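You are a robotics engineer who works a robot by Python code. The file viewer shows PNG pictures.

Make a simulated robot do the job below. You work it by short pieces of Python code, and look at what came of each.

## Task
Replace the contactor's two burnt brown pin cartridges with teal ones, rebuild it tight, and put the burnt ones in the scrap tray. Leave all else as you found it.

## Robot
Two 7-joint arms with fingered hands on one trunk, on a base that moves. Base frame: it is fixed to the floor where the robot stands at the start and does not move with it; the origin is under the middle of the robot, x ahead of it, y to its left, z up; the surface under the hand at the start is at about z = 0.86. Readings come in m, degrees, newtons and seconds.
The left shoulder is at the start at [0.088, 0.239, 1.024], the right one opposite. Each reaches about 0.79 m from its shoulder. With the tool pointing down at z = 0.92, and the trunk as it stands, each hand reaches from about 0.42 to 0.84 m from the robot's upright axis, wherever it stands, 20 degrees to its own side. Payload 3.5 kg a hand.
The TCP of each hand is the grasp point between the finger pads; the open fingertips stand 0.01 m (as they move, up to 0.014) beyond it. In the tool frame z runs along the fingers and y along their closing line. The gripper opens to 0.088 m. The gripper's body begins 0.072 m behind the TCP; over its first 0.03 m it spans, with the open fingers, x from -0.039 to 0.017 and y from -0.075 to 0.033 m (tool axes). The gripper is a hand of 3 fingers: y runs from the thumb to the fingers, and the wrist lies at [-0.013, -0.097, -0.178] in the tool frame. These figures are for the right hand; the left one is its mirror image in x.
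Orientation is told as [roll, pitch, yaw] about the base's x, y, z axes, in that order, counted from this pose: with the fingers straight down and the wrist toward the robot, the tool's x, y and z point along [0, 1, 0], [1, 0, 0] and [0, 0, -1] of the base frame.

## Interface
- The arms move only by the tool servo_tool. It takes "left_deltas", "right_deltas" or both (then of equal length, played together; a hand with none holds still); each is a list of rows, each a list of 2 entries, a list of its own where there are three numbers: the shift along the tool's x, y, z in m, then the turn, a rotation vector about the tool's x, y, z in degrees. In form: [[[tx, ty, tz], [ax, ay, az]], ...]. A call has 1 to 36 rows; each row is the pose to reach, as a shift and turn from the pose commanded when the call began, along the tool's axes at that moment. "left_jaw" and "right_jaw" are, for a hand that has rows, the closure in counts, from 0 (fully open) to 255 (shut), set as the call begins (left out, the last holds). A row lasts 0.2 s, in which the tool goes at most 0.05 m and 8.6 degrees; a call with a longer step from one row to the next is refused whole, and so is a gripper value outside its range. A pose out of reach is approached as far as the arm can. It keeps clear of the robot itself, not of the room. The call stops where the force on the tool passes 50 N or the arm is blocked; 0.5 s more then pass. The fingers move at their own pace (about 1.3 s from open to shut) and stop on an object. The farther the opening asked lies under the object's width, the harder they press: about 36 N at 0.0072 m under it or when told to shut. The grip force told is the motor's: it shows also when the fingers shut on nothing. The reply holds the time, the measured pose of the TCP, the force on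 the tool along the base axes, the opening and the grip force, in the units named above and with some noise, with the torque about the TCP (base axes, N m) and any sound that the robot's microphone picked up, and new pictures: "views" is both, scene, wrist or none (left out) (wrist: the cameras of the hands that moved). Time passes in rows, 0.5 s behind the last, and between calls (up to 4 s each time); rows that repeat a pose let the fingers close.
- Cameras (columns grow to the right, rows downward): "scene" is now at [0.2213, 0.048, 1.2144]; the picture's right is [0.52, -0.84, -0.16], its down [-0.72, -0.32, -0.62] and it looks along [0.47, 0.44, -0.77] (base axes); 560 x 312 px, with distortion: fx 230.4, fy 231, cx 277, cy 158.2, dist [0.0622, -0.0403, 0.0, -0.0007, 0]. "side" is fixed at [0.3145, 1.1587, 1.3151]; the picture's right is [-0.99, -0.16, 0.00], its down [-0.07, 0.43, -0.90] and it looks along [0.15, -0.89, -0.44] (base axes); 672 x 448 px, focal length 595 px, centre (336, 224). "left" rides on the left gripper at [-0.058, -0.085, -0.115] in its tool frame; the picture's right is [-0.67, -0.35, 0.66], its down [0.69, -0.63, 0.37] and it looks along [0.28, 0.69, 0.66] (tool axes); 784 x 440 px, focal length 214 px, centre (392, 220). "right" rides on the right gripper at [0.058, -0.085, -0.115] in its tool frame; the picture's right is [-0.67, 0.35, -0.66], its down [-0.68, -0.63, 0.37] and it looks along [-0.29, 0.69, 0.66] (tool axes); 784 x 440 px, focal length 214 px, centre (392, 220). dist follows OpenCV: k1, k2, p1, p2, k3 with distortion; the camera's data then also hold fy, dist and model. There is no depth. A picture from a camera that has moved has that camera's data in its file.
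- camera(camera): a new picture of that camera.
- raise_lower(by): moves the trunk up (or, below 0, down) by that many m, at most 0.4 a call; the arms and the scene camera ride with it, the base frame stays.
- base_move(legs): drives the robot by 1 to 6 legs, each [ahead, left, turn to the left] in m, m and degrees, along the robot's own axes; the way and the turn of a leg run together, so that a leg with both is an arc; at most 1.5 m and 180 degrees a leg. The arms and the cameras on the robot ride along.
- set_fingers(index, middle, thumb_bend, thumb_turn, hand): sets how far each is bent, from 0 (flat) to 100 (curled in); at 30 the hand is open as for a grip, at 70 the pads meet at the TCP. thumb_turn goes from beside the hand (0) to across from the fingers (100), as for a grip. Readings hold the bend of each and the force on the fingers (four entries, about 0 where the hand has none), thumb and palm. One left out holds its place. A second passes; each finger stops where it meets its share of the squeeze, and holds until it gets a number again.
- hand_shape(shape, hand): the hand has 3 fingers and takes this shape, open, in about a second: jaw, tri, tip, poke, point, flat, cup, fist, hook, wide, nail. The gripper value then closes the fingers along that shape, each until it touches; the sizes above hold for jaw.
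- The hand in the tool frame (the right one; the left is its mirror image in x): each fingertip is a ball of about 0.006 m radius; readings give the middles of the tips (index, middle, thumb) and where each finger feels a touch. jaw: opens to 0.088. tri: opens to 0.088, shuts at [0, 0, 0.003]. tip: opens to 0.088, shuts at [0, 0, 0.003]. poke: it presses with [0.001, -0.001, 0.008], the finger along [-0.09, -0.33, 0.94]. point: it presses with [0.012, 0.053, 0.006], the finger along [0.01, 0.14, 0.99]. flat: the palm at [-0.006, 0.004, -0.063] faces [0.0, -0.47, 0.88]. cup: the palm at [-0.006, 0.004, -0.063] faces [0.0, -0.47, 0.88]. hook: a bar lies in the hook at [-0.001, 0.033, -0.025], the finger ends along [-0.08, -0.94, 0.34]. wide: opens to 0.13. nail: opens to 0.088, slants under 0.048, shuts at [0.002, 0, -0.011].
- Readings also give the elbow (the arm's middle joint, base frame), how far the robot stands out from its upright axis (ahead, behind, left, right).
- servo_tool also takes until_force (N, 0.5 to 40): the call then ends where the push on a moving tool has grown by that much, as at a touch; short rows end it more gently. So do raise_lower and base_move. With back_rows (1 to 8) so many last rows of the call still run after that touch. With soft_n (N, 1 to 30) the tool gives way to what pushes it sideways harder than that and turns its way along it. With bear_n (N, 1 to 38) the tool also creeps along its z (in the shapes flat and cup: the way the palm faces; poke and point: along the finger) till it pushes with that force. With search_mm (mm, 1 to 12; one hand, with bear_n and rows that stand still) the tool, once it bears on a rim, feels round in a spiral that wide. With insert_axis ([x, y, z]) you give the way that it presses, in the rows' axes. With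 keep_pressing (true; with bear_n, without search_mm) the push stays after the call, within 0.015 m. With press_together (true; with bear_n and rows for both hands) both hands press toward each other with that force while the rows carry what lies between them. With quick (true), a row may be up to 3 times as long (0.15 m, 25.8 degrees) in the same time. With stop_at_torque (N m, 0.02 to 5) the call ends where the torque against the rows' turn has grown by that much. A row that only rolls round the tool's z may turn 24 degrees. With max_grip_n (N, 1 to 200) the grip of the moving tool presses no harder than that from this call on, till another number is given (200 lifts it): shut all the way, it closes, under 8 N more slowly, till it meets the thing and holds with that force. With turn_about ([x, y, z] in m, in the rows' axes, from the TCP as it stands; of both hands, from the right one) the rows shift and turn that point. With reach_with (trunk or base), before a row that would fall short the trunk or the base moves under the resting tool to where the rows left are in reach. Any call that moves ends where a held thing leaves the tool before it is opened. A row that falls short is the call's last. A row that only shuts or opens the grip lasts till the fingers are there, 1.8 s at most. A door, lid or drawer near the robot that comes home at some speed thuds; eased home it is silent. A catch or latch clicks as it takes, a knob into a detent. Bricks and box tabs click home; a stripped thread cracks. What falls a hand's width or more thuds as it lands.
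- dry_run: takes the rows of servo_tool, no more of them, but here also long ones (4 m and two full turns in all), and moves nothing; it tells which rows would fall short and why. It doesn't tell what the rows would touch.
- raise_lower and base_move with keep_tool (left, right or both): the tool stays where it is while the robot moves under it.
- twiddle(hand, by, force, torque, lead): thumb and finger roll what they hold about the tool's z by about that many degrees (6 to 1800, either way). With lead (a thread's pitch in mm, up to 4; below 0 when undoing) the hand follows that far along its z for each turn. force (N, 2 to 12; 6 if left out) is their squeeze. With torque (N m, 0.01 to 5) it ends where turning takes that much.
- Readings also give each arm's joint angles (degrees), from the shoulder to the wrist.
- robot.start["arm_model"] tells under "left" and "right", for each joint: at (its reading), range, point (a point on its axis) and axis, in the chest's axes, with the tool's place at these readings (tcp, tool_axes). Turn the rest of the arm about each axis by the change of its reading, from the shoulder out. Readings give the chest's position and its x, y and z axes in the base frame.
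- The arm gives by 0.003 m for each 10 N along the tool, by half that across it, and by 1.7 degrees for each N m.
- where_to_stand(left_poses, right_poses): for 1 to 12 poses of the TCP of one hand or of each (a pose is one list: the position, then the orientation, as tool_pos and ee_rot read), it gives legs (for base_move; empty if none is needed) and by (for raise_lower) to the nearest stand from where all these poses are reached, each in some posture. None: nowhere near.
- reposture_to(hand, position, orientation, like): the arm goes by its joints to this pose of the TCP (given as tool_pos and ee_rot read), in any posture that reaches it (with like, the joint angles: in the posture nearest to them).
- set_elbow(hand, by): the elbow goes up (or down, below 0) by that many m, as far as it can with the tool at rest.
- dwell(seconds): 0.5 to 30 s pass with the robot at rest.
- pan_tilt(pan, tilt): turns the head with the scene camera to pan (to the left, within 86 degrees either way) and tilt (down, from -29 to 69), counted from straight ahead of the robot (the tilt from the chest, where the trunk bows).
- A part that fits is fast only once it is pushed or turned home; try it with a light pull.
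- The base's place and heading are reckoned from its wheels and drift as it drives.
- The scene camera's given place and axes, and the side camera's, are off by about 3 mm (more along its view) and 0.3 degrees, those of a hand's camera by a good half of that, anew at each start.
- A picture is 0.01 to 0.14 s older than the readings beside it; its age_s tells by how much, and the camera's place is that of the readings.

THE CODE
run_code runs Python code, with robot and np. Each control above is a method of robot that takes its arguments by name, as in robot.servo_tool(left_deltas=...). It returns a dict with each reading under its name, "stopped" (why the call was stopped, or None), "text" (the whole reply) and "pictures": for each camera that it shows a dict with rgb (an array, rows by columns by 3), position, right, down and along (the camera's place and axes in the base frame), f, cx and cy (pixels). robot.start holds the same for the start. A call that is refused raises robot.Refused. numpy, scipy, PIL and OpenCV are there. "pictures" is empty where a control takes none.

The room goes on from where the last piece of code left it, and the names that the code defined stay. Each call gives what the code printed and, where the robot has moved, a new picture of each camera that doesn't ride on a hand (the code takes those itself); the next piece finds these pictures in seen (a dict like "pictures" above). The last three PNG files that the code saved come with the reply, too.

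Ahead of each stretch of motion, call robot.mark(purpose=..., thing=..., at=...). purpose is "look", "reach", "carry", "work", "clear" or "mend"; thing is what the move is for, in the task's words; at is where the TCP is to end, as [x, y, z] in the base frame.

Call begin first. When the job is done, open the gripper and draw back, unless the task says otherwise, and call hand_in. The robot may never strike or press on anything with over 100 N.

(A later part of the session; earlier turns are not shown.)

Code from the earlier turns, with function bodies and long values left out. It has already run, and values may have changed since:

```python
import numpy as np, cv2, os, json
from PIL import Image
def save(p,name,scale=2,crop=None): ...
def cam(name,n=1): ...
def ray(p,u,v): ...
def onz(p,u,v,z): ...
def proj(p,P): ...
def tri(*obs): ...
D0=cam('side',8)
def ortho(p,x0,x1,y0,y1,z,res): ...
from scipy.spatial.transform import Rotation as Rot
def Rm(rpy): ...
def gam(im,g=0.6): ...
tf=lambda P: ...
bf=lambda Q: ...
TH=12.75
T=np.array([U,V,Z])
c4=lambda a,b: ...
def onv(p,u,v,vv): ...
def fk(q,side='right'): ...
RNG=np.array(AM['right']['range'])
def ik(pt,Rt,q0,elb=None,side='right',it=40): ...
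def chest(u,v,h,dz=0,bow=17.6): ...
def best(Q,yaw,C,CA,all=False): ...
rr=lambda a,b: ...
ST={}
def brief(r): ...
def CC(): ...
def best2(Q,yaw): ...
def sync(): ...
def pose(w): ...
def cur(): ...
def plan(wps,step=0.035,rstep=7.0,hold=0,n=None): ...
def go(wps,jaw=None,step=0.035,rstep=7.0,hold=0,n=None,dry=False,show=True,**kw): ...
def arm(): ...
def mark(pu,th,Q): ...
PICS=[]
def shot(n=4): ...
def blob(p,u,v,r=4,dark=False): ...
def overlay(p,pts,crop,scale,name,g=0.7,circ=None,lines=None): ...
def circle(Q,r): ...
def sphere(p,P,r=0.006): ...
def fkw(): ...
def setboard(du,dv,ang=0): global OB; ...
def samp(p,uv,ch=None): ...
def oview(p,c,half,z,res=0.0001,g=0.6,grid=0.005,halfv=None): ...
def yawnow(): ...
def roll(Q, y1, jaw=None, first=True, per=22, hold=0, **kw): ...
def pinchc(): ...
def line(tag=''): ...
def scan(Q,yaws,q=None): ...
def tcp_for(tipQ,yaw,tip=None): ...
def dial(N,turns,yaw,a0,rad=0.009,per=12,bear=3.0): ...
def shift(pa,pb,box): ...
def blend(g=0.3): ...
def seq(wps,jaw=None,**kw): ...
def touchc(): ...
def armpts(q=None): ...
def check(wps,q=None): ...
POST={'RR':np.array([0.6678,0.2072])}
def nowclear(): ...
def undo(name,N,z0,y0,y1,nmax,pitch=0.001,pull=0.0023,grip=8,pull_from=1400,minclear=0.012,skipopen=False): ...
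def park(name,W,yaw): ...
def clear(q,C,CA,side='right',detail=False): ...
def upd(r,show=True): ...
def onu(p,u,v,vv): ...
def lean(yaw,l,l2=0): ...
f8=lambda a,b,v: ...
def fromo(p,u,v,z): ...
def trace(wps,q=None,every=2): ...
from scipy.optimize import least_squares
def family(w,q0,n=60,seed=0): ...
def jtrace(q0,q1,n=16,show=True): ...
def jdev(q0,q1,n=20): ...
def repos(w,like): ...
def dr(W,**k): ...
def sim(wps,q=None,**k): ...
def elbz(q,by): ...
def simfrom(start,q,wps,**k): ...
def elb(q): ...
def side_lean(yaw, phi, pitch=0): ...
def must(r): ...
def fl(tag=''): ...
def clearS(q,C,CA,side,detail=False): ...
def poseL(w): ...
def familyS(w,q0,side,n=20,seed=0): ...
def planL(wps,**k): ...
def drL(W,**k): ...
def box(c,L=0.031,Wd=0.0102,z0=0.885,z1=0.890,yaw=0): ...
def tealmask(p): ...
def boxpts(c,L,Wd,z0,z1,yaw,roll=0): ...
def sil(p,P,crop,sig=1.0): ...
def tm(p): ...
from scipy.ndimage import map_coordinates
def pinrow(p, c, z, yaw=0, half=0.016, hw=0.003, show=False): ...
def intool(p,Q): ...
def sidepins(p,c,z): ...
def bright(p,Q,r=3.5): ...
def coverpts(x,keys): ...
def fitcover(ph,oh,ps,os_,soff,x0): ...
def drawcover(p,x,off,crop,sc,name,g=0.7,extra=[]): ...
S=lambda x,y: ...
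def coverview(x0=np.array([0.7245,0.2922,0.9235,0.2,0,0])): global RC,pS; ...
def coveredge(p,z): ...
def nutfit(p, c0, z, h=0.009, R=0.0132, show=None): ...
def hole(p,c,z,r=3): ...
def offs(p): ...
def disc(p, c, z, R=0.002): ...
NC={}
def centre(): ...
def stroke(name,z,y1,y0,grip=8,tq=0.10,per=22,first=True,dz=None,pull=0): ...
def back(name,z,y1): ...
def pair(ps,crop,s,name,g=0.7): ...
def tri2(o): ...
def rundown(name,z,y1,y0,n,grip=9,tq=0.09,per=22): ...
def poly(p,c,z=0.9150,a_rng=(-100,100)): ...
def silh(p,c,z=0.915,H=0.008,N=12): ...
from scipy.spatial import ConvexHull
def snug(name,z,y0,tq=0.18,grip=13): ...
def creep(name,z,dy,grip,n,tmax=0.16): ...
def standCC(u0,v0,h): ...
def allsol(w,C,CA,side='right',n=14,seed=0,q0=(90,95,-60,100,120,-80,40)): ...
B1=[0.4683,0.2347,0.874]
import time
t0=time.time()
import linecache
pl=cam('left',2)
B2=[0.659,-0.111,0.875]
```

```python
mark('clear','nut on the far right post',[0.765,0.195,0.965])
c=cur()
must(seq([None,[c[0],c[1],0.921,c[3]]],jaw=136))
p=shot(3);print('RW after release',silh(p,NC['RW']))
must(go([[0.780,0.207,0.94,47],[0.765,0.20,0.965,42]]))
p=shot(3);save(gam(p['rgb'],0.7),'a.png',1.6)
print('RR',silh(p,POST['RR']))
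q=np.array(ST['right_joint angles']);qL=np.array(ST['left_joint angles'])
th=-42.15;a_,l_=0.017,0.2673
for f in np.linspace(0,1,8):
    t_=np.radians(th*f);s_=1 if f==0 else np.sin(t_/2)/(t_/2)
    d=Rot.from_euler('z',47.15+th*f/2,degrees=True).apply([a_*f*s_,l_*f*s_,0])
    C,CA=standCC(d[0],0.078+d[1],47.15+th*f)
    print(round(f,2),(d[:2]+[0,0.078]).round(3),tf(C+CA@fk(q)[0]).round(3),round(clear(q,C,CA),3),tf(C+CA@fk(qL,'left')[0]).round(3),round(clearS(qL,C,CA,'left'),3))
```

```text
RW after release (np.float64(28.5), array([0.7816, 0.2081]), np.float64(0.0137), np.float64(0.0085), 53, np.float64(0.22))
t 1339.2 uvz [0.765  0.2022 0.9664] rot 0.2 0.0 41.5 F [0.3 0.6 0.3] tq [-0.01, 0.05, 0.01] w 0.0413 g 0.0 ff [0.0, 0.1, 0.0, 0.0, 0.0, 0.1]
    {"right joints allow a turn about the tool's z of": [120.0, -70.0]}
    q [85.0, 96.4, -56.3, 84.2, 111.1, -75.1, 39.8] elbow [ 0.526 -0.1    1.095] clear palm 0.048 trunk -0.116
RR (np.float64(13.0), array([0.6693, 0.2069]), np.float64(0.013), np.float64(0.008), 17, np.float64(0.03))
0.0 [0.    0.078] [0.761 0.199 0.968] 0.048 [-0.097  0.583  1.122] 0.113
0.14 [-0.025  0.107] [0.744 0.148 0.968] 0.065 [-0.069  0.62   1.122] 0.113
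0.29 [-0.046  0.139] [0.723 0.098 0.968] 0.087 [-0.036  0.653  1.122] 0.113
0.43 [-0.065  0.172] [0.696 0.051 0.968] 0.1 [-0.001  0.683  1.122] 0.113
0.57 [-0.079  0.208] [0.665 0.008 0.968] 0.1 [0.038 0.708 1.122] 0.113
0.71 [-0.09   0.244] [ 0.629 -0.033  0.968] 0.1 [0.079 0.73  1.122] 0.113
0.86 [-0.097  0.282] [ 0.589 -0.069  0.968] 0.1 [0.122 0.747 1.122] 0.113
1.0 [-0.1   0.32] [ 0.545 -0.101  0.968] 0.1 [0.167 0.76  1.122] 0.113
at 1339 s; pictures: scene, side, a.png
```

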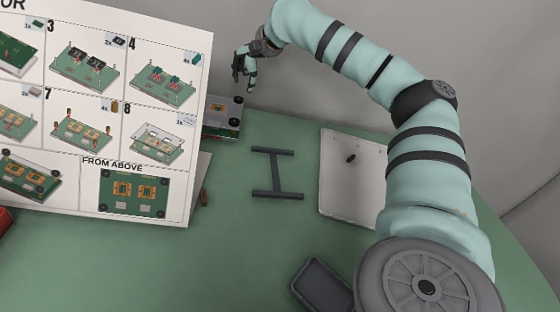

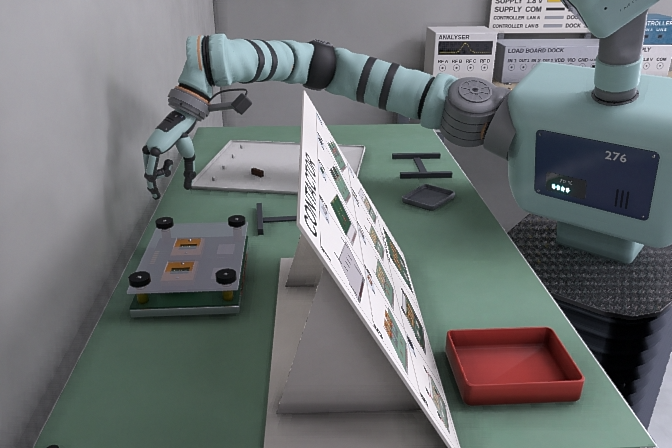

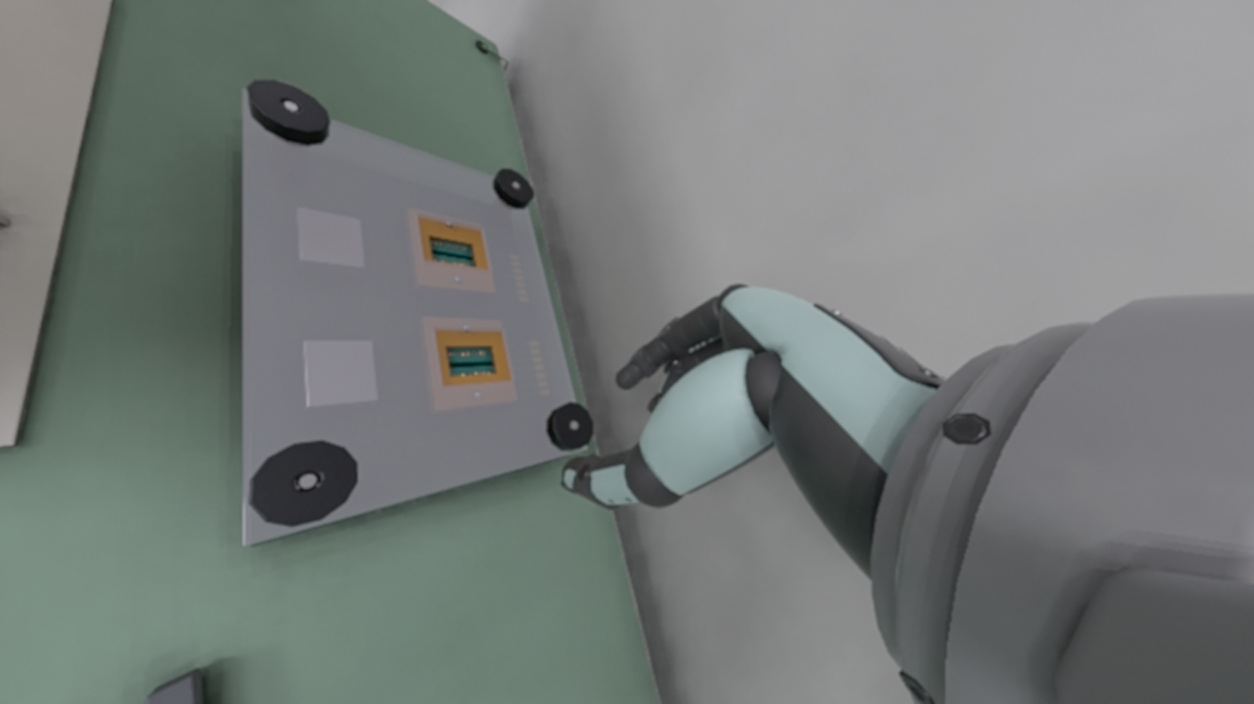

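```python
p=cam('right',12)
def silh2(p,c,z=0.915,H=0.0083,R=0.0138,N=12):
    g=p['rgb'].astype(np.float32).mean(2)
    def hull(x):
        a=np.radians(x[2]+np.arange(N)*360/N);P=np.c_[x[0]+x[3]*np.cos(a),x[1]+x[3]*np.sin(a)]
        U=proj(p,bf(np.vstack([np.c_[P,np.full(N,z)],np.c_[P,np.full(N,z-x[4])]])));return U[ConvexHull(U).vertices]
    x0=proj(p,bf([*c,z-H/2]));E=[]
    for a in np.radians(np.arange(0,360,2.0)):
        rr=np.arange(6,50,0.1);e=np.array([np.cos(a),np.sin(a)]);X=x0-0.5+rr[:,None]*e
        hl=hull([*c,0,R,H]);d=np.roll(hl,-1,0)-hl;n=np.c_[d[:,1],-d[:,0]];n/=np.linalg.norm(n,axis=1)[:,None]
        sd=(((X+0.5)[:,None]-hl[None])*n[None]).sum(2).max(1);ok=np.abs(sd)<4.5
        m=map_coordinates(g,[X[ok,1],X[ok,0]],order=3);gr=np.gradient(m);k=gr.argmax()
        if 2<k<len(m)-3 and gr[k]>1.0: E.append(x0+rr[ok][k]*e)
    E=np.array(E)
    def res(x):
        hl=hull(x);d=np.roll(hl,-1,0)-hl;n=np.c_[d[:,1],-d[:,0]];n/=np.linalg.norm(n,axis=1)[:,None]
        return np.r_[((E[:,None,:]-hl[None])*n[None]).sum(2).max(1),(x[3]-R)*500,(x[4]-H)*300]
    out=[]
    for ph in (0,7.5,15,22.5):
        s=least_squares(res,[c[0],c[1],ph,R,H],x_scale=[1e-3,1e-3,5,1e-3,1e-3],loss='cauchy',f_scale=0.2);out.append((round(s.cost,2),round(s.x[2]%30,1)))
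    return sorted(out),len(E)
for nm in ('RR','RW','LR','LW'):
    c_=disc(p,POST[nm],0.9152);print(nm,c_,silh2(p,c_))
for i in (144,145): print(i,silh2(PICS[i],disc(PICS[i],POST['LW'],0.9152)))
pS=cam('side',6);pair([D0,pS],[120,205,260,325],5,'b.png')
```

```text
RR [0.669  0.2079] ([(np.float64(1.08), np.float64(13.0)), (np.float64(1.08), np.float64(13.0)), (np.float64(1.08), np.float64(13.0)), (np.float64(1.08), np.float64(13.0))], 180)
RW [0.7817 0.2081] ([(np.float64(1.06), np.float64(28.4)), (np.float64(1.06), np.float64(28.4)), (np.float64(1.06), np.float64(28.5)), (np.float64(1.06), np.float64(28.5))], 180)
LR [0.6682 0.3796] ([(np.float64(1.35), np.float64(22.2)), (np.float64(1.35), np.float64(22.2)), (np.float64(1.35), np.float64(22.2)), (np.float64(1.35), np.float64(22.2))], 180)
LW [0.7806 0.3792] ([(np.float64(1.13), np.float64(6.3)), (np.float64(1.13), np.float64(6.3)), (np.float64(1.13), np.float64(6.3)), (np.float64(1.13), np.float64(6.3))], 180)
144 ([(np.float64(4.14), np.float64(4.2)), (np.float64(4.14), np.float64(4.2)), (np.float64(4.32), np.float64(23.5)), (np.float64(4.32), np.float64(23.5))], 143)
145 ([(np.float64(3.91), np.float64(3.1)), (np.float64(4.14), np.float64(1.1)), (np.float64(4.14), np.float64(1.1)), (np.float64(4.14), np.float64(1.1))], 144)
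at 1339 s; pictures: b.png
```

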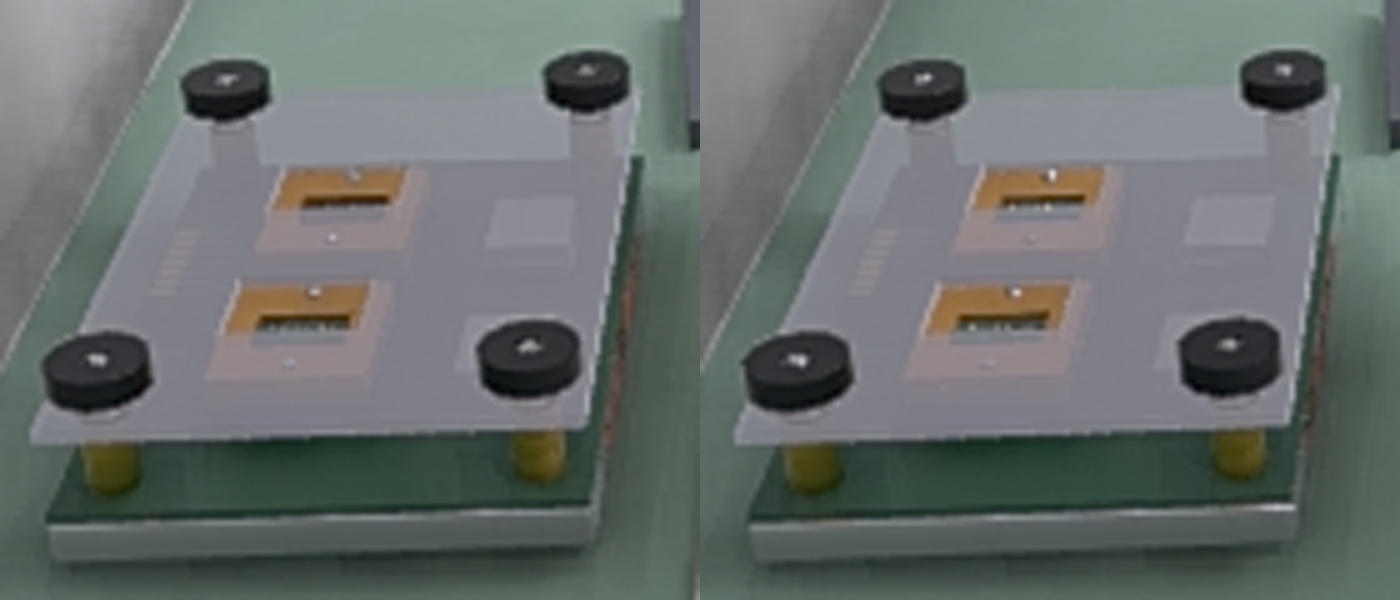

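```python
mark('reach','burnt cartridge on the mat',[0.545,-0.10,0.968])
r=upd(robot.base_move(legs=[[0.017,0.2673,-42.15]]));sync();arm()
print(r['stopped'],ST['robot x, y, heading'],tf([*ST['robot x, y, heading'][:2],0]),ST['trunk travel left (down, up)'],tf(ST['left_tool_pos']))
p=shot(2);save(gam(p['rgb'],0.7),'a.png',1.6)
```

```text
t 1342.1 uvz [ 0.5488 -0.1024  0.9655] rot 0.1 0.0 -0.3 F [ 0.  -0.3 -0.2] tq [0.03, 0.02, 0.02] w 0.0413 g 0.2 ff [0.0, 0.0, 0.0, 0.0, 0.0, 0.1]
    q [85.1, 96.4, -56.3, 84.1, 111.2, -75.3, 39.7] elbow [ 0.173 -0.167  1.095] clear upper 0.1 trunk -0.116
None [-0.1708, 0.2907, 18.0] [-0.1024  0.3212  0.    ] [-0.116, 0.339] [0.1654 0.7581 1.1195]
at 1342 s; pictures: scene, side, a.png
```

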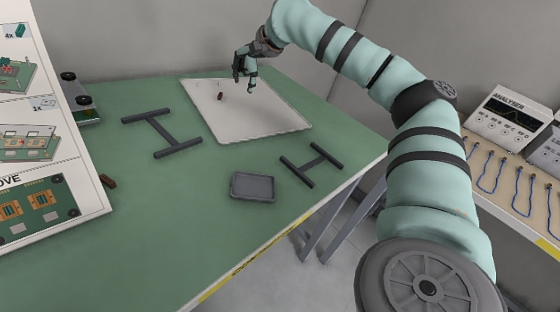

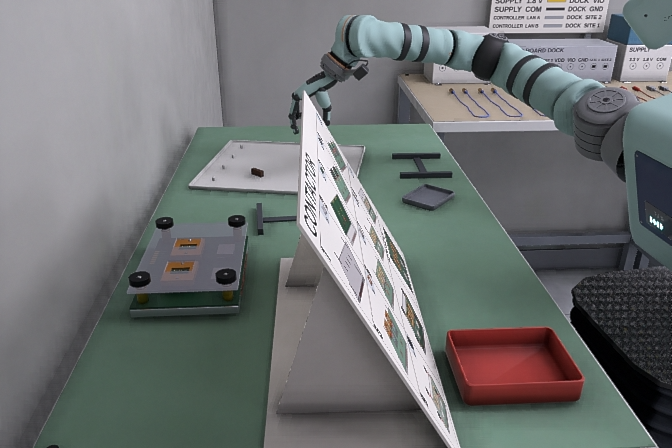

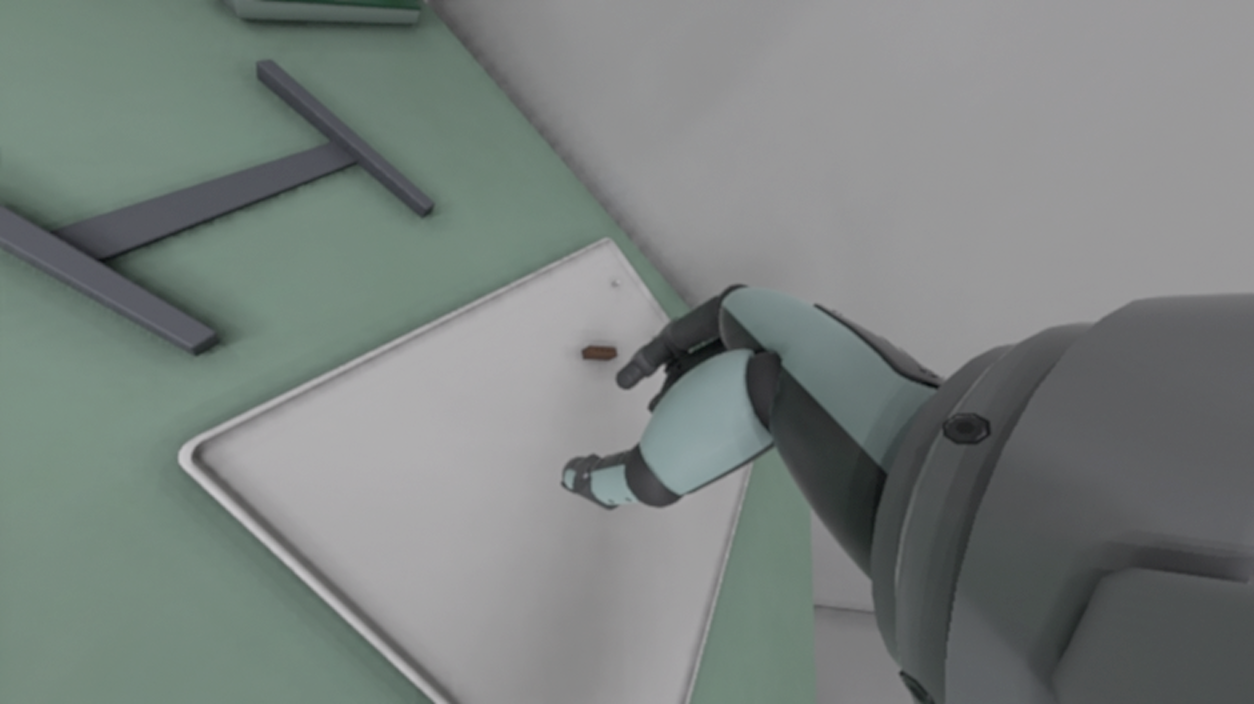

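```python
ps=cam('scene',6)
ims=[oview(p,[0.659,-0.111],0.03,0.876,res=0.00015,g=0.7,grid=0.005),oview(ps,[0.659,-0.111],0.03,0.876,res=0.00015,g=0.7,grid=0.005),oview(offs(cam('side',4)),[0.659,-0.111],0.03,0.876,res=0.00015,g=0.7,grid=0.005)]
Image.fromarray(np.hstack(ims)).save('a.png')
ims=[oview(ps,POST['RR'],0.03,0.9152,res=0.00015,g=0.7,grid=0.005),oview(ps,B1[:2],0.03,0.876,res=0.00015,g=0.7,grid=0.005),oview(ps,B1[:2],0.03,0.861,res=0.00015,g=0.7,grid=0.005)]
Image.fromarray(np.hstack(ims)).save('b.png')
save(gam(ps['rgb'],0.7),'c.png',12,[85,160,135,215])
```

```text
Traceback (most recent call last):
  File "code250", line 5, in <module>
    Image.fromarray(np.hstack(ims)).save('b.png')
                    ~~~~~~~~~^^^^^
ValueError: all the input array dimensions except for the concatenation axis must match exactly, but along dimension 0, the array at index 0 has size 401 and the array at index 1 has size 400
at 1342 s; pictures: a.png
```

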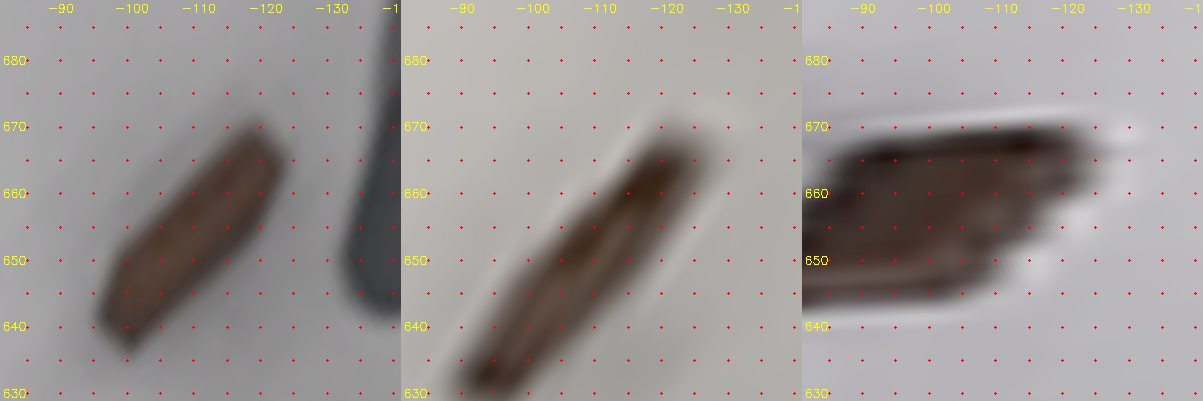

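```python
B2=[0.6585,-0.1112]
W=[[0.635,-0.109,0.935,-36],[*B2,0.897,-45]]
Q,wc,we,n=sim(W);print(Q[-1].round(),wc,we,n);t=dr(W);print(t);assert 'every row' in t[1]
mark('reach','burnt cartridge on the mat',[*B2,0.875])
must(go(W,jaw=134))
p=shot(3)
Image.fromarray(oview(p,B2,0.03,0.877,res=0.0001,g=0.7,grid=0.005)).save('a.png')
save(gam(p['rgb'],0.7),'b.png',6,[330,200,460,320])
```

```text
[ 95.  65. -67.  46.  86. -86.  82.] 0.10036986363507083 1.2261183349119915e-06 8
(8, 'every row is in reach')
t 1344.2 uvz [ 0.6583 -0.1086  0.8966] rot 0.0 0.2 -45.0 F [ 0.4 -0.6 -0.1] tq [0.03, -0.01, -0.02] w 0.0413 g 0.0 ff [0.0, 0.1, 0.1, 0.0, 0.1, 0.1]
    {"right joints allow a turn about the tool's z of": [20.0, -60.0]}
    q [94.5, 65.8, -65.6, 48.9, 85.6, -87.9, 83.4] elbow [ 0.291 -0.068  1.052] clear upper 0.103 trunk -0.116
at 1344 s; pictures: scene, side, a.png, b.png
```

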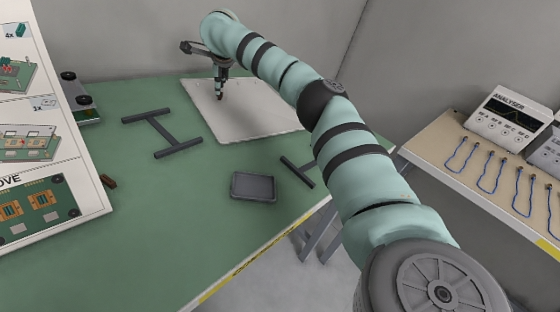

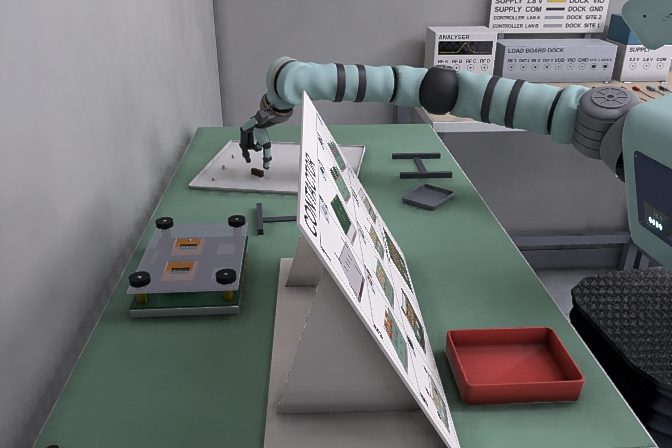

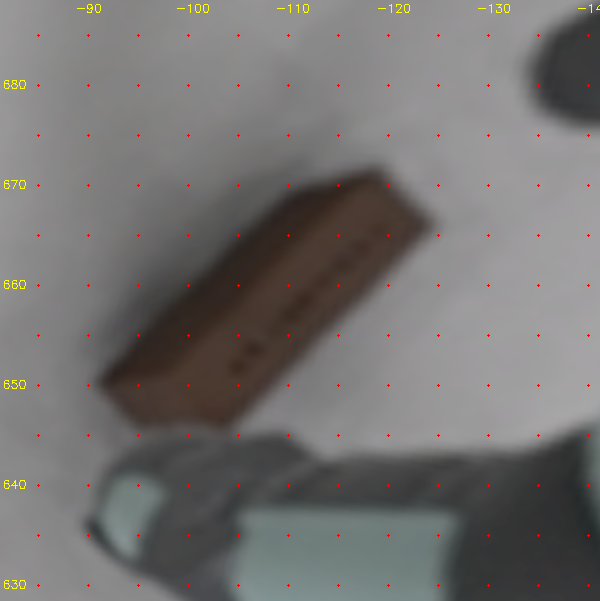

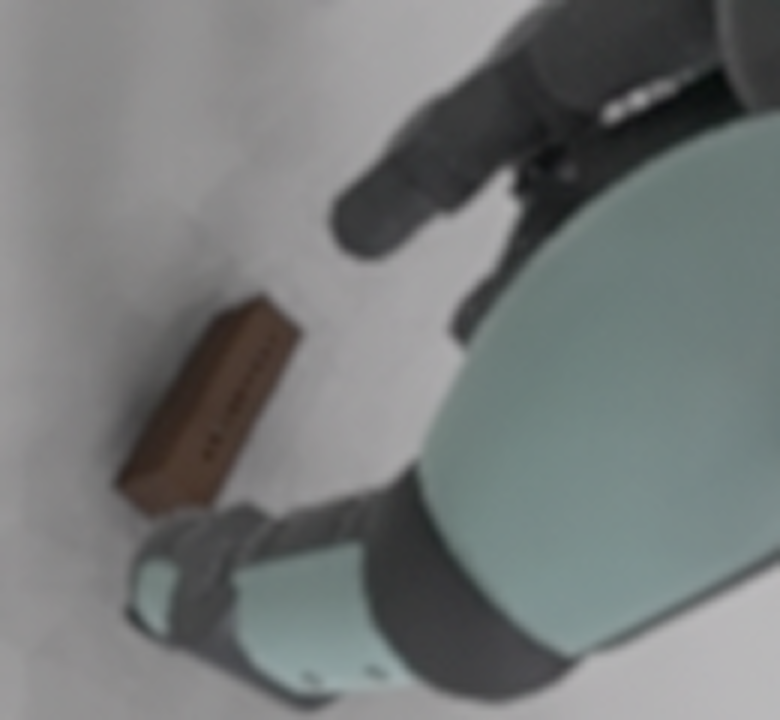

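```python
G=[0.6581,-0.1129]
r=go([[*G,0.886,-45],[*G,0.8748,-45]],step=0.006,until_force=2.5)
must(seq([None],jaw=255,max_grip_n=9));line()
if ST['right_grip_force']<7: must(seq([None],jaw=255,max_grip_n=9));line()
print(ST.get('right_touch'),ST['right_finger forces'])
p=shot(2);save(gam(p['rgb'],0.7),'b.png',6,[330,200,460,320])
c=cur()
W=[[c[0]-0.002,c[1]+0.001,0.90,-45],[0.56,-0.05,0.945,-22],[0.40,0.13,0.955,15],[0.335,0.33,0.95,36],[0.330,0.50,0.935,42],[0.330,0.528,0.915,42]]
Q,wc,we,n=sim(W);print(Q[::3].round(),Q[-1].round(),wc,we,n)
```

```text
t 1345.6 uvz [ 0.6587 -0.1107  0.8744] rot -0.1 0.1 -44.9 F [-0.3 -1.   0.2] tq [-0.01, -0.03, 0.01] w 0.0413 g 0.1 ff [0.6, 0.0, 0.1, 0.1, 0.0, 0.0]
    {"right joints allow a turn about the tool's z of": [30.0, -60.0]}
    q [92.0, 65.8, -65.7, 49.7, 84.1, -85.2, 83.7] elbow [ 0.29  -0.073  1.043] clear upper 0.102 trunk -0.116
 t 1347.1 [ 0.6587 -0.1107  0.8744] [0.0, 0.1] -44.9 F [ 0.3 -0.1 -0.3] tz -0.02 w 0.0254 g 9.1 pc [ 0.6581 -0.1094  0.8715]
[[0.001, 0.0144, 0.0044], None, [0.0004, -0.0152, 0.0015]] [8.6, 0.0, 0.1, 0.0, 8.2, 0.0]
[[ 94.  65. -65.  48.  85. -87.  83.]
 [ 93.  75. -63.  67.  90. -92.  85.]
 [ 89.  90. -60.  94.  97. -89.  81.]
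 [ 88.  96. -57. 113. 101. -85.  79.]
 [ 91.  97. -55. 129. 104. -84.  80.]
 [ 96.  88. -54. 138. 106. -89.  87.]
 [104.  67. -59. 136. 105. -96.  97.]
 [110.  49. -64. 127. 101. -98. 102.]
 [113.  34. -66. 114.  97. -98. 100.]
 [114.  23. -68. 102.  93. -96.  98.]] [113.  20. -69. 100.  91. -96.  98.] 0.0650409058705686 5.712079416598918e-07 29
at 1347 s; pictures: scene, side, b.png
```

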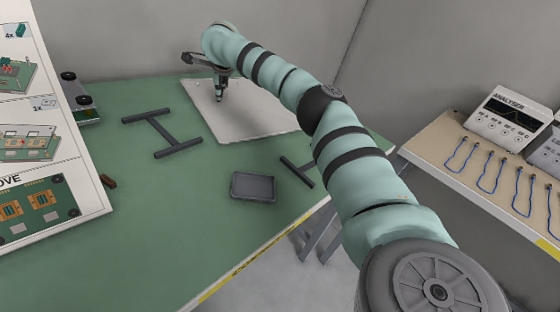

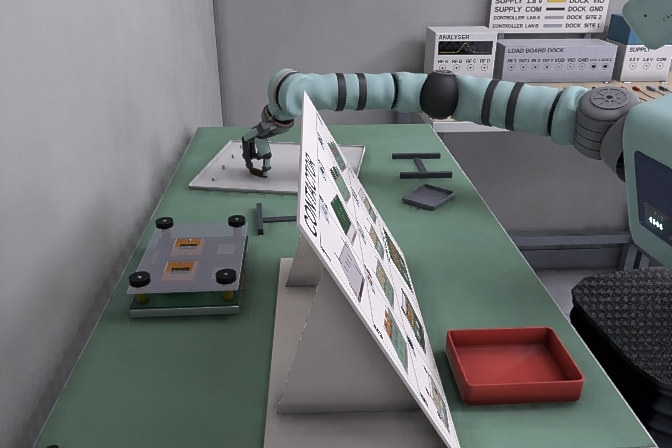

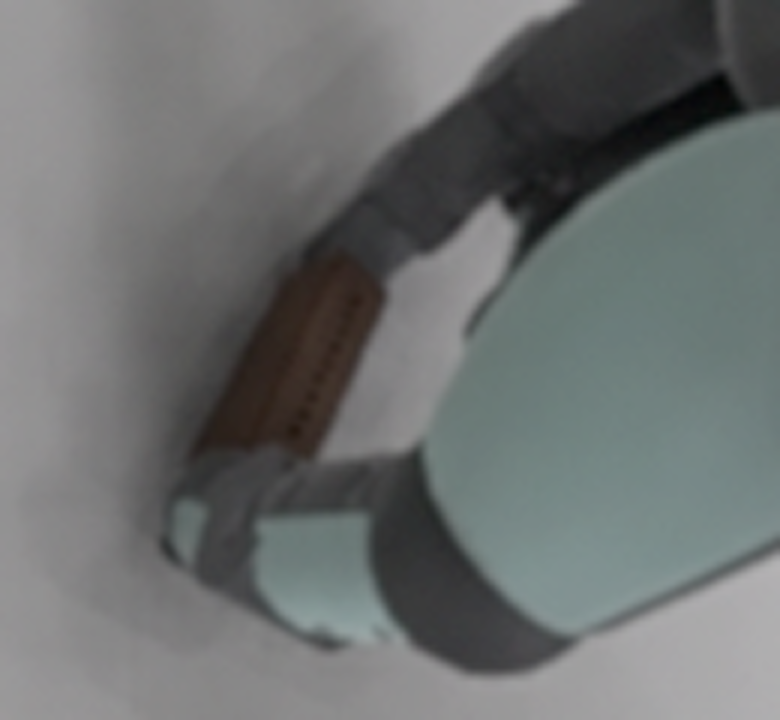

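```python
W=[[c[0]-0.002,c[1]+0.001,0.90,-45],[0.575,-0.045,0.945,-18],[0.45,0.13,0.965,22],[0.382,0.29,0.965,44],[0.345,0.47,0.945,48],[0.332,0.525,0.912,48]]
Q,wc,we,n=sim(W,step=0.036);print(Q[::3].round(),Q[-1].round(),wc,we,n);print(dr(W,step=0.036))
C,CA=CC();print([round(float(clear(q,C,CA)),3) for q in Q])
```

```text
[[ 94.  65. -65.  48.  85. -87.  83.]
 [ 94.  73. -63.  63.  89. -91.  83.]
 [ 90.  86. -59.  88.  96. -87.  75.]
 [ 89.  92. -56. 106. 102. -83.  68.]
 [ 91.  91. -54. 119. 107. -82.  65.]
 [ 96.  80. -53. 125. 108. -84.  66.]
 [103.  64. -58. 125. 106. -88.  75.]
 [110.  46. -63. 117. 101. -90.  83.]
 [113.  32. -67. 108.  96. -91.  87.]
 [113.  23. -70. 101.  90. -89.  89.]] [113.  23. -70. 101.  90. -89.  89.] 0.030964258023134274 4.2353944180357293e-07 28
(28, 'every row is in reach')
[0.103, 0.103, 0.103, 0.103, 0.102, 0.102, 0.101, 0.101, 0.101, 0.101, 0.101, 0.102, 0.102, 0.077, 0.048, 0.031, 0.038, 0.049, 0.059, 0.065, 0.07, 0.073, 0.076, 0.078, 0.08, 0.079, 0.077, 0.075]
at 1347 s; pictures: scene, side
```

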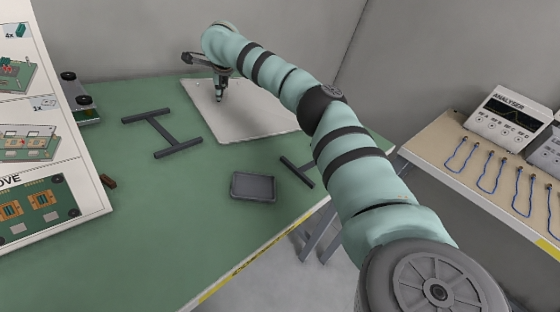

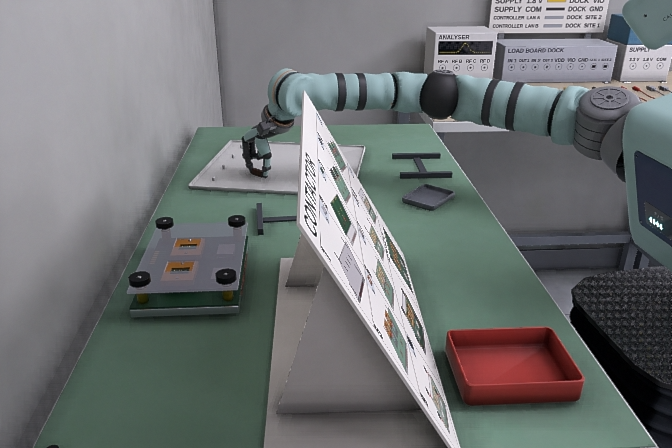

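```python
W=[[c[0]-0.002,c[1]+0.001,0.90,-45],[0.57,-0.045,0.945,-18],[0.435,0.125,0.962,22],[0.368,0.29,0.96,44],[0.352,0.47,0.94,48],[0.352,0.528,0.910,48]]
Q,wc,we,n=sim(W,step=0.036);print(Q[:,3].max(),wc,we,n);t=dr(W,step=0.036);print(t);assert 'every row' in t[1] and wc>0.035
mark('carry','burnt cartridge to the scrap tray',[0.352,0.528,0.876])
must(go(W,step=0.036))
print(ST.get('right_touch'))
p=shot(2);save(gam(p['rgb'],0.7),'a.png',1.6)
```

```text
129.56665167659432 0.04376723885131927 2.5289445674781133e-06 29
(29, 'every row is in reach')
t 1353.9 uvz [0.3517 0.5291 0.9113] rot -0.1 0.2 48.1 F [0.4 0.2 1.1] tq [-0.03, 0.0, 0.04] w 0.0253 g 9.4 ff [8.0, 0.1, 0.0, 0.0, 8.1, 0.0]
    {"right joints allow a turn about the tool's z of": [50.0, -110.0]}
    q [114.0, 23.2, -71.0, 97.6, 90.9, -85.9, 85.6] elbow [0.334 0.163 1.079] clear knuck 0.062 trunk -0.116
[[0.001, 0.0138, 0.0029], None, [0.0007, -0.0149, 0.0025]]
at 1354 s; pictures: scene, side, a.png
```

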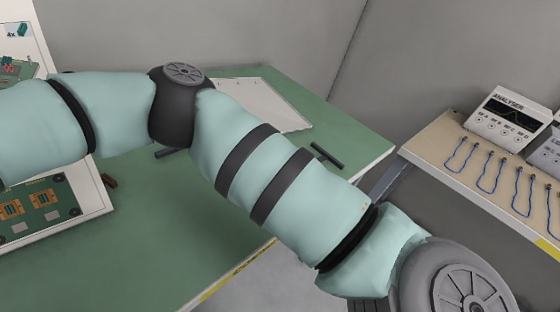

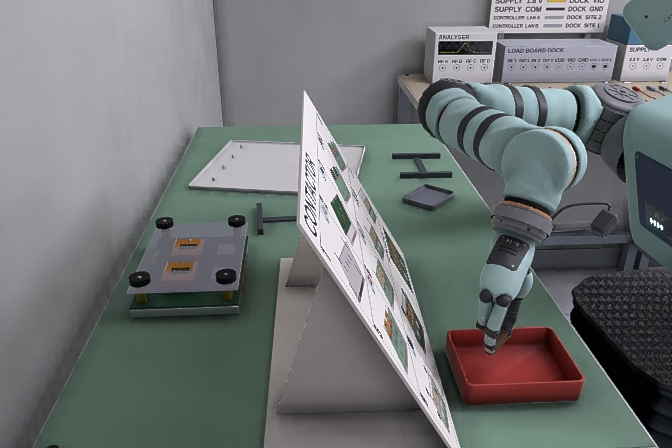

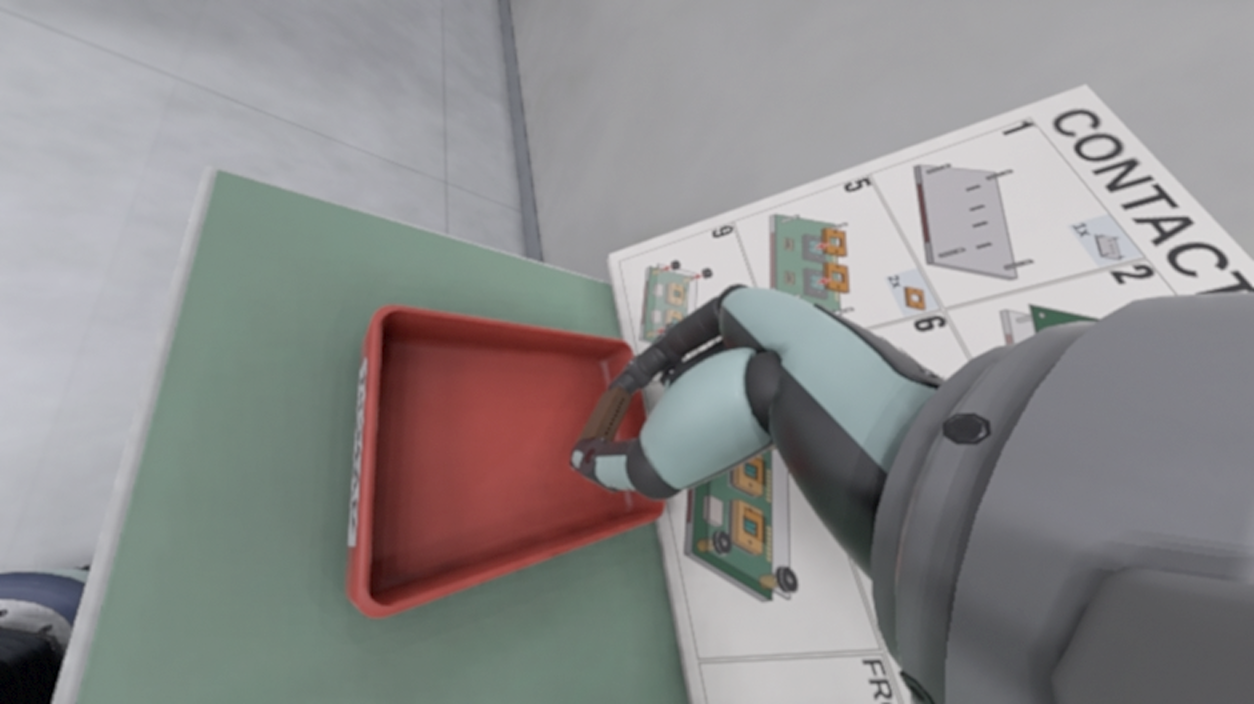

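```python
r=go([[0.347,0.527,0.890,48],[0.346,0.527,0.8735,48]],step=0.008,until_force=2.0)
mark('clear','burnt cartridge in the scrap tray',[0.346,0.527,0.92])
must(seq([None],jaw=134));line()
p=shot(2);save(gam(p['rgb'],0.7),'a.png',3,[200,150,500,440])
ps=cam('scene',8)
def hs(ims):
    h_=min(i.shape[0] for i in ims);return np.hstack([i[:h_] for i in ims])
Image.fromarray(hs([oview(ps,B1[:2],0.03,z,res=0.00012,g=0.7,grid=0.005) for z in (0.874,0.861)])).save('b.png')
save(gam(ps['rgb'],0.7),'c.png',14,[85,160,135,215])
```

```text
STOPPED: stopped in row 6 (right hand): the force on the tool changed by as much as was asked; the commanded pose now lies on the row's line, as far along as the tool got
t 1356.3 uvz [0.3438 0.5287 0.8738] rot -0.1 0.2 48.1 F [0.6 0.3 0.5] tq [0.04, 0.02, 0.01] w 0.0253 g 8.6 ff [8.2, 0.0, 0.0, 0.0, 8.3, 0.0]
    {"right joints allow a turn about the tool's z of": [50.0, -120.0], 'stopped in row 6 (right hand)': "the force on the tool changed by as much as was asked; the commanded pose now lies on the row's line, as far along as the tool got"}
    q [109.8, 22.1, -72.7, 99.7, 85.3, -85.3, 87.9] elbow [0.336 0.16  1.054] clear knuck 0.049 trunk -0.115
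 t 1357.8 [0.3438 0.5287 0.874 ] [-0.1, 0.2] 48.1 F [-0.2  0.3  0.4] tz -0.03 w 0.0412 g 0.1 pc [0.3439 0.5288 0.8711]
at 1358 s; pictures: scene, side, a.png, b.png, c.png
```

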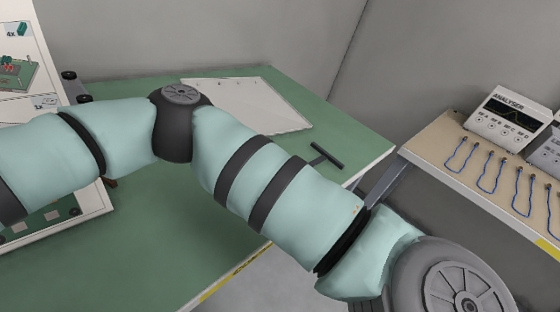

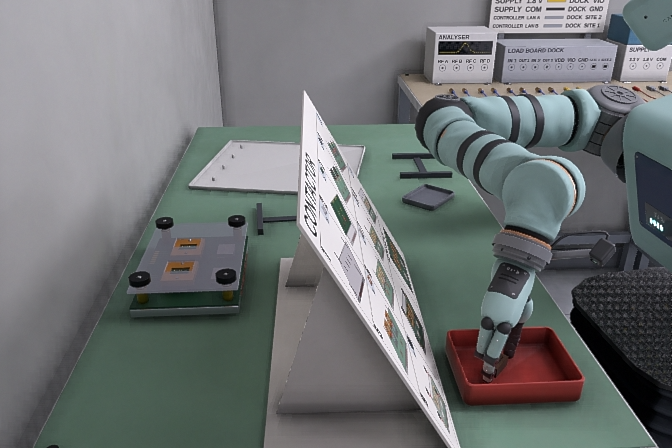

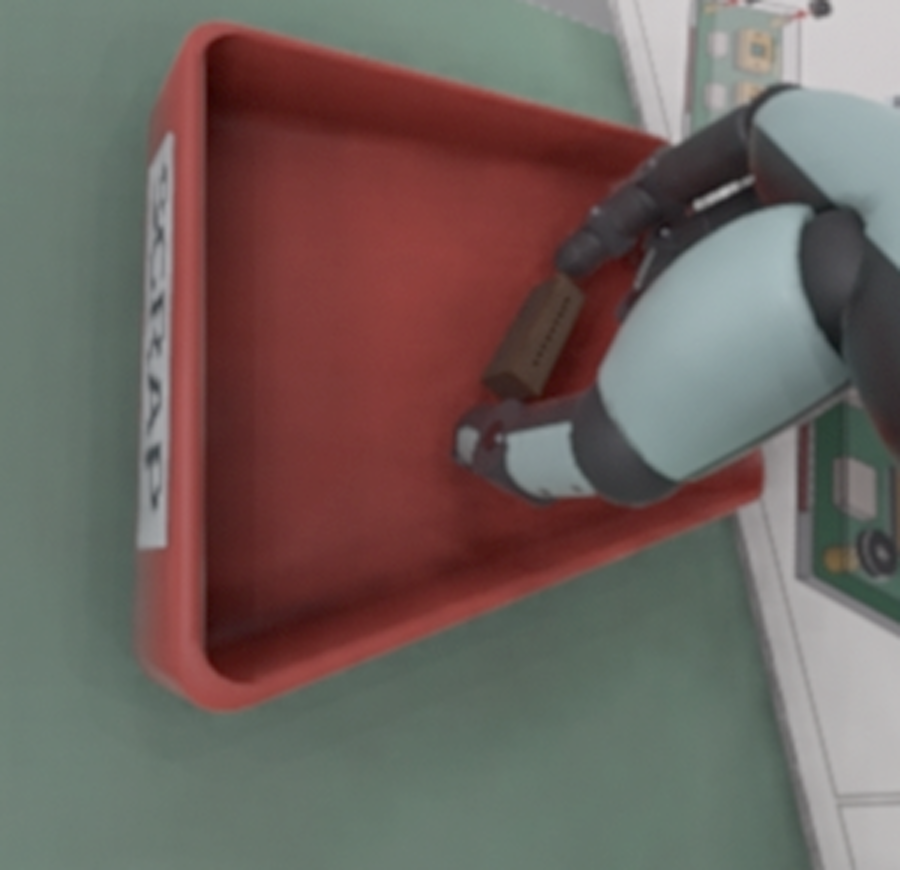

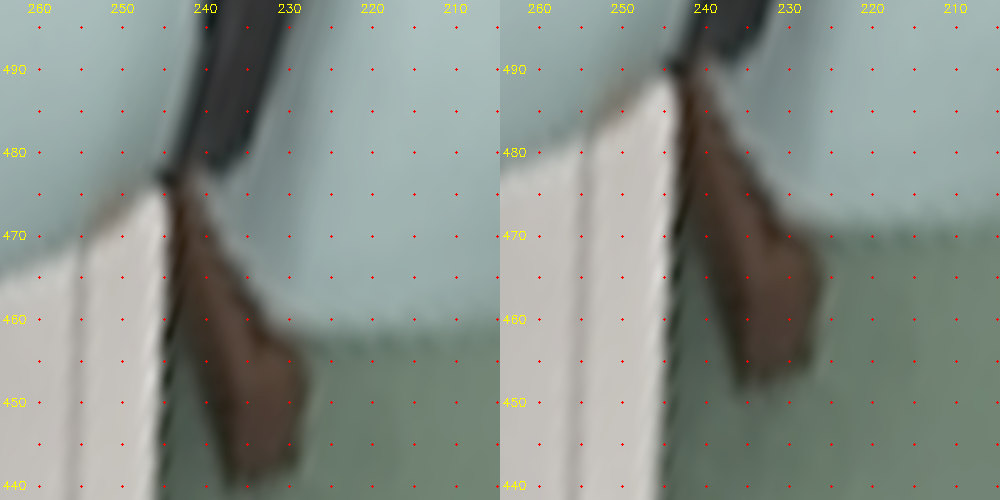

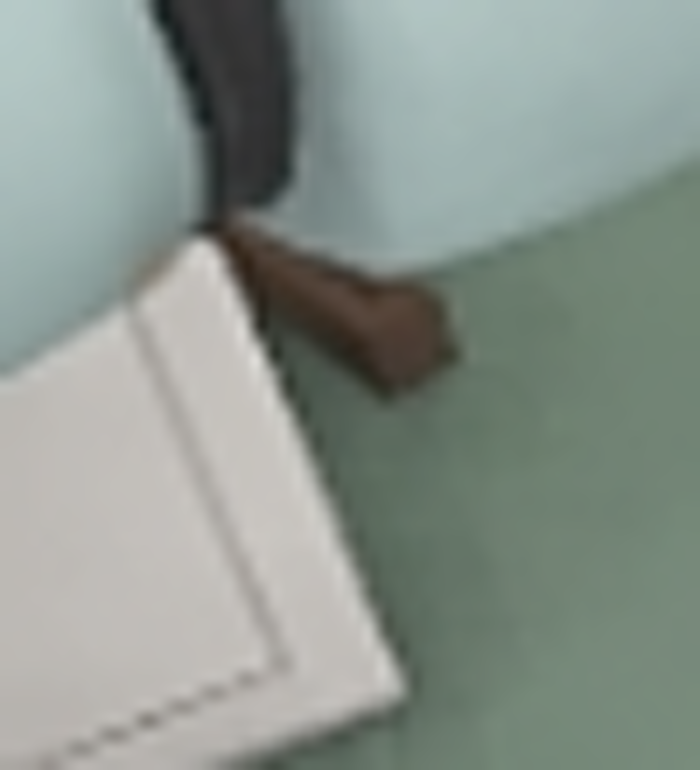

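```python
setboard(-0.02,0.0505,-1)
def lw(P,yaw,phi,backoff=0):
    w=[*P,*side_lean(yaw,phi)];R=T@pose(w)[1];return [*(np.array(P)-backoff*R[:,2]),*w[3:]]
B1=[0.4668,0.2358,0.8725]
pre=lw(B1,17,24,0.03);print(np.round(pre,4),(T@pose(pre)[1]).round(3))
W=[[0.342,0.526,0.915,48],[0.35,0.42,0.95,46],lw([0.365,0.27,0.955],38,6),lw([0.42,0.165,0.94],26,17),lw([0.468,0.195,0.922],18,23),pre]
Q,wc,we,n=sim(W);print(Q[::3].round(),Q[-1].round(),wc,we,n);print(dr(W))
C,CA=CC();print([(min(d,key=d.get),round(float(min(d.values())),3)) for d in (clear(q,C,CA,detail=True) for q in Q)])
Q2,wc,we,n=simfrom(pre,Q[-1],[lw(B1,17,24)]);print(Q2[-1].round(),{k:round(float(v),3) for k,v in clear(Q2[-1],C,CA,detail=True).items()})
```

```text
[ 0.4701  0.224   0.8999 17.     23.0631  6.8297] [[-0.246  0.963 -0.109]
 [ 0.88   0.269  0.392]
 [ 0.407 -0.    -0.914]]
[[111.  22. -72.  99.  88. -86.  87.]
 [115.  29. -69. 104.  95. -89.  88.]
 [111.  48. -65. 120. 100. -90.  87.]
 [102.  69. -59. 131. 105. -84.  82.]
 [ 88.  88. -52. 127. 110. -70.  64.]
 [ 82.  88. -52. 119. 106. -62.  65.]
 [ 83.  78. -56. 116.  94. -61.  77.]] [ 83.  78. -56. 116.  94. -61.  77.] 0.023180552592631874 1.2391516241257743e-07 19
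(19, 'every row is in reach')
[('knuck', 0.055), ('knuck', 0.066), ('knuck', 0.072), ('knuck', 0.076), ('knuck', 0.077), ('knuck', 0.076), ('knuck', 0.074), ('knuck', 0.073), ('knuck', 0.071), ('knuck', 0.067), ('knuck', 0.058), ('knuck', 0.043), ('knuck', 0.039), ('knuck', 0.054), ('knuck', 0.062), ('knuck', 0.054), ('knuck', 0.051), ('thumb', 0.038), ('thumb', 0.023)]
[ 80.  75. -57. 117.  88. -59.  81.] {'upper': 0.098, 'fore': 0.099, 'fore2': 0.108, 'disc': 0.101, 'wrist': 0.066, 'cam': 0.077, 'palm': 0.02, 'knuck': 0.039, 'thumb': 0.017}
at 1358 s; pictures: scene, side
```

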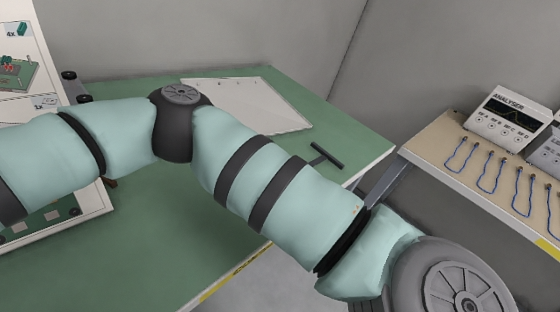

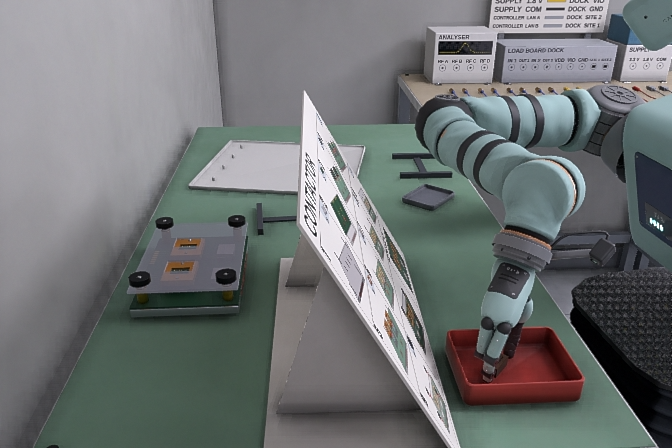

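```python
mark('reach','burnt cartridge beside the board',B1)
must(go(W))
p=shot(3);save(gam(p['rgb'],0.7),'a.png',3,[200,120,500,400])
Image.fromarray(hs([oview(p,B1[:2],0.03,z,res=0.00012,g=0.7,grid=0.005) for z in (0.8745,0.861)])).save('b.png')
print(ST['right_fingertips'])
```

```text
t 1362.1 uvz [0.4707 0.2223 0.9002] rot 23.9 0.0 15.6 F [ 0.5 -0.2 -0.4] tq [-0.01, -0.04, 0.0] w 0.0412 g 0.1 ff [0.1, 0.0, 0.0, 0.1, 0.0, 0.1]
    {"right joints allow a turn about the tool's z of": [110.0, -110.0]}
    q [83.9, 78.8, -57.3, 116.6, 94.5, -60.4, 77.2] elbow [ 0.243 -0.128  1.045] clear thumb 0.025 trunk -0.115
[[0.0007, 0.0273, 0.0044], [-0.0068, -0.0028, -0.0399], [-0.0008, -0.0269, 0.0014]]
at 1362 s; pictures: scene, side, a.png, b.png
```

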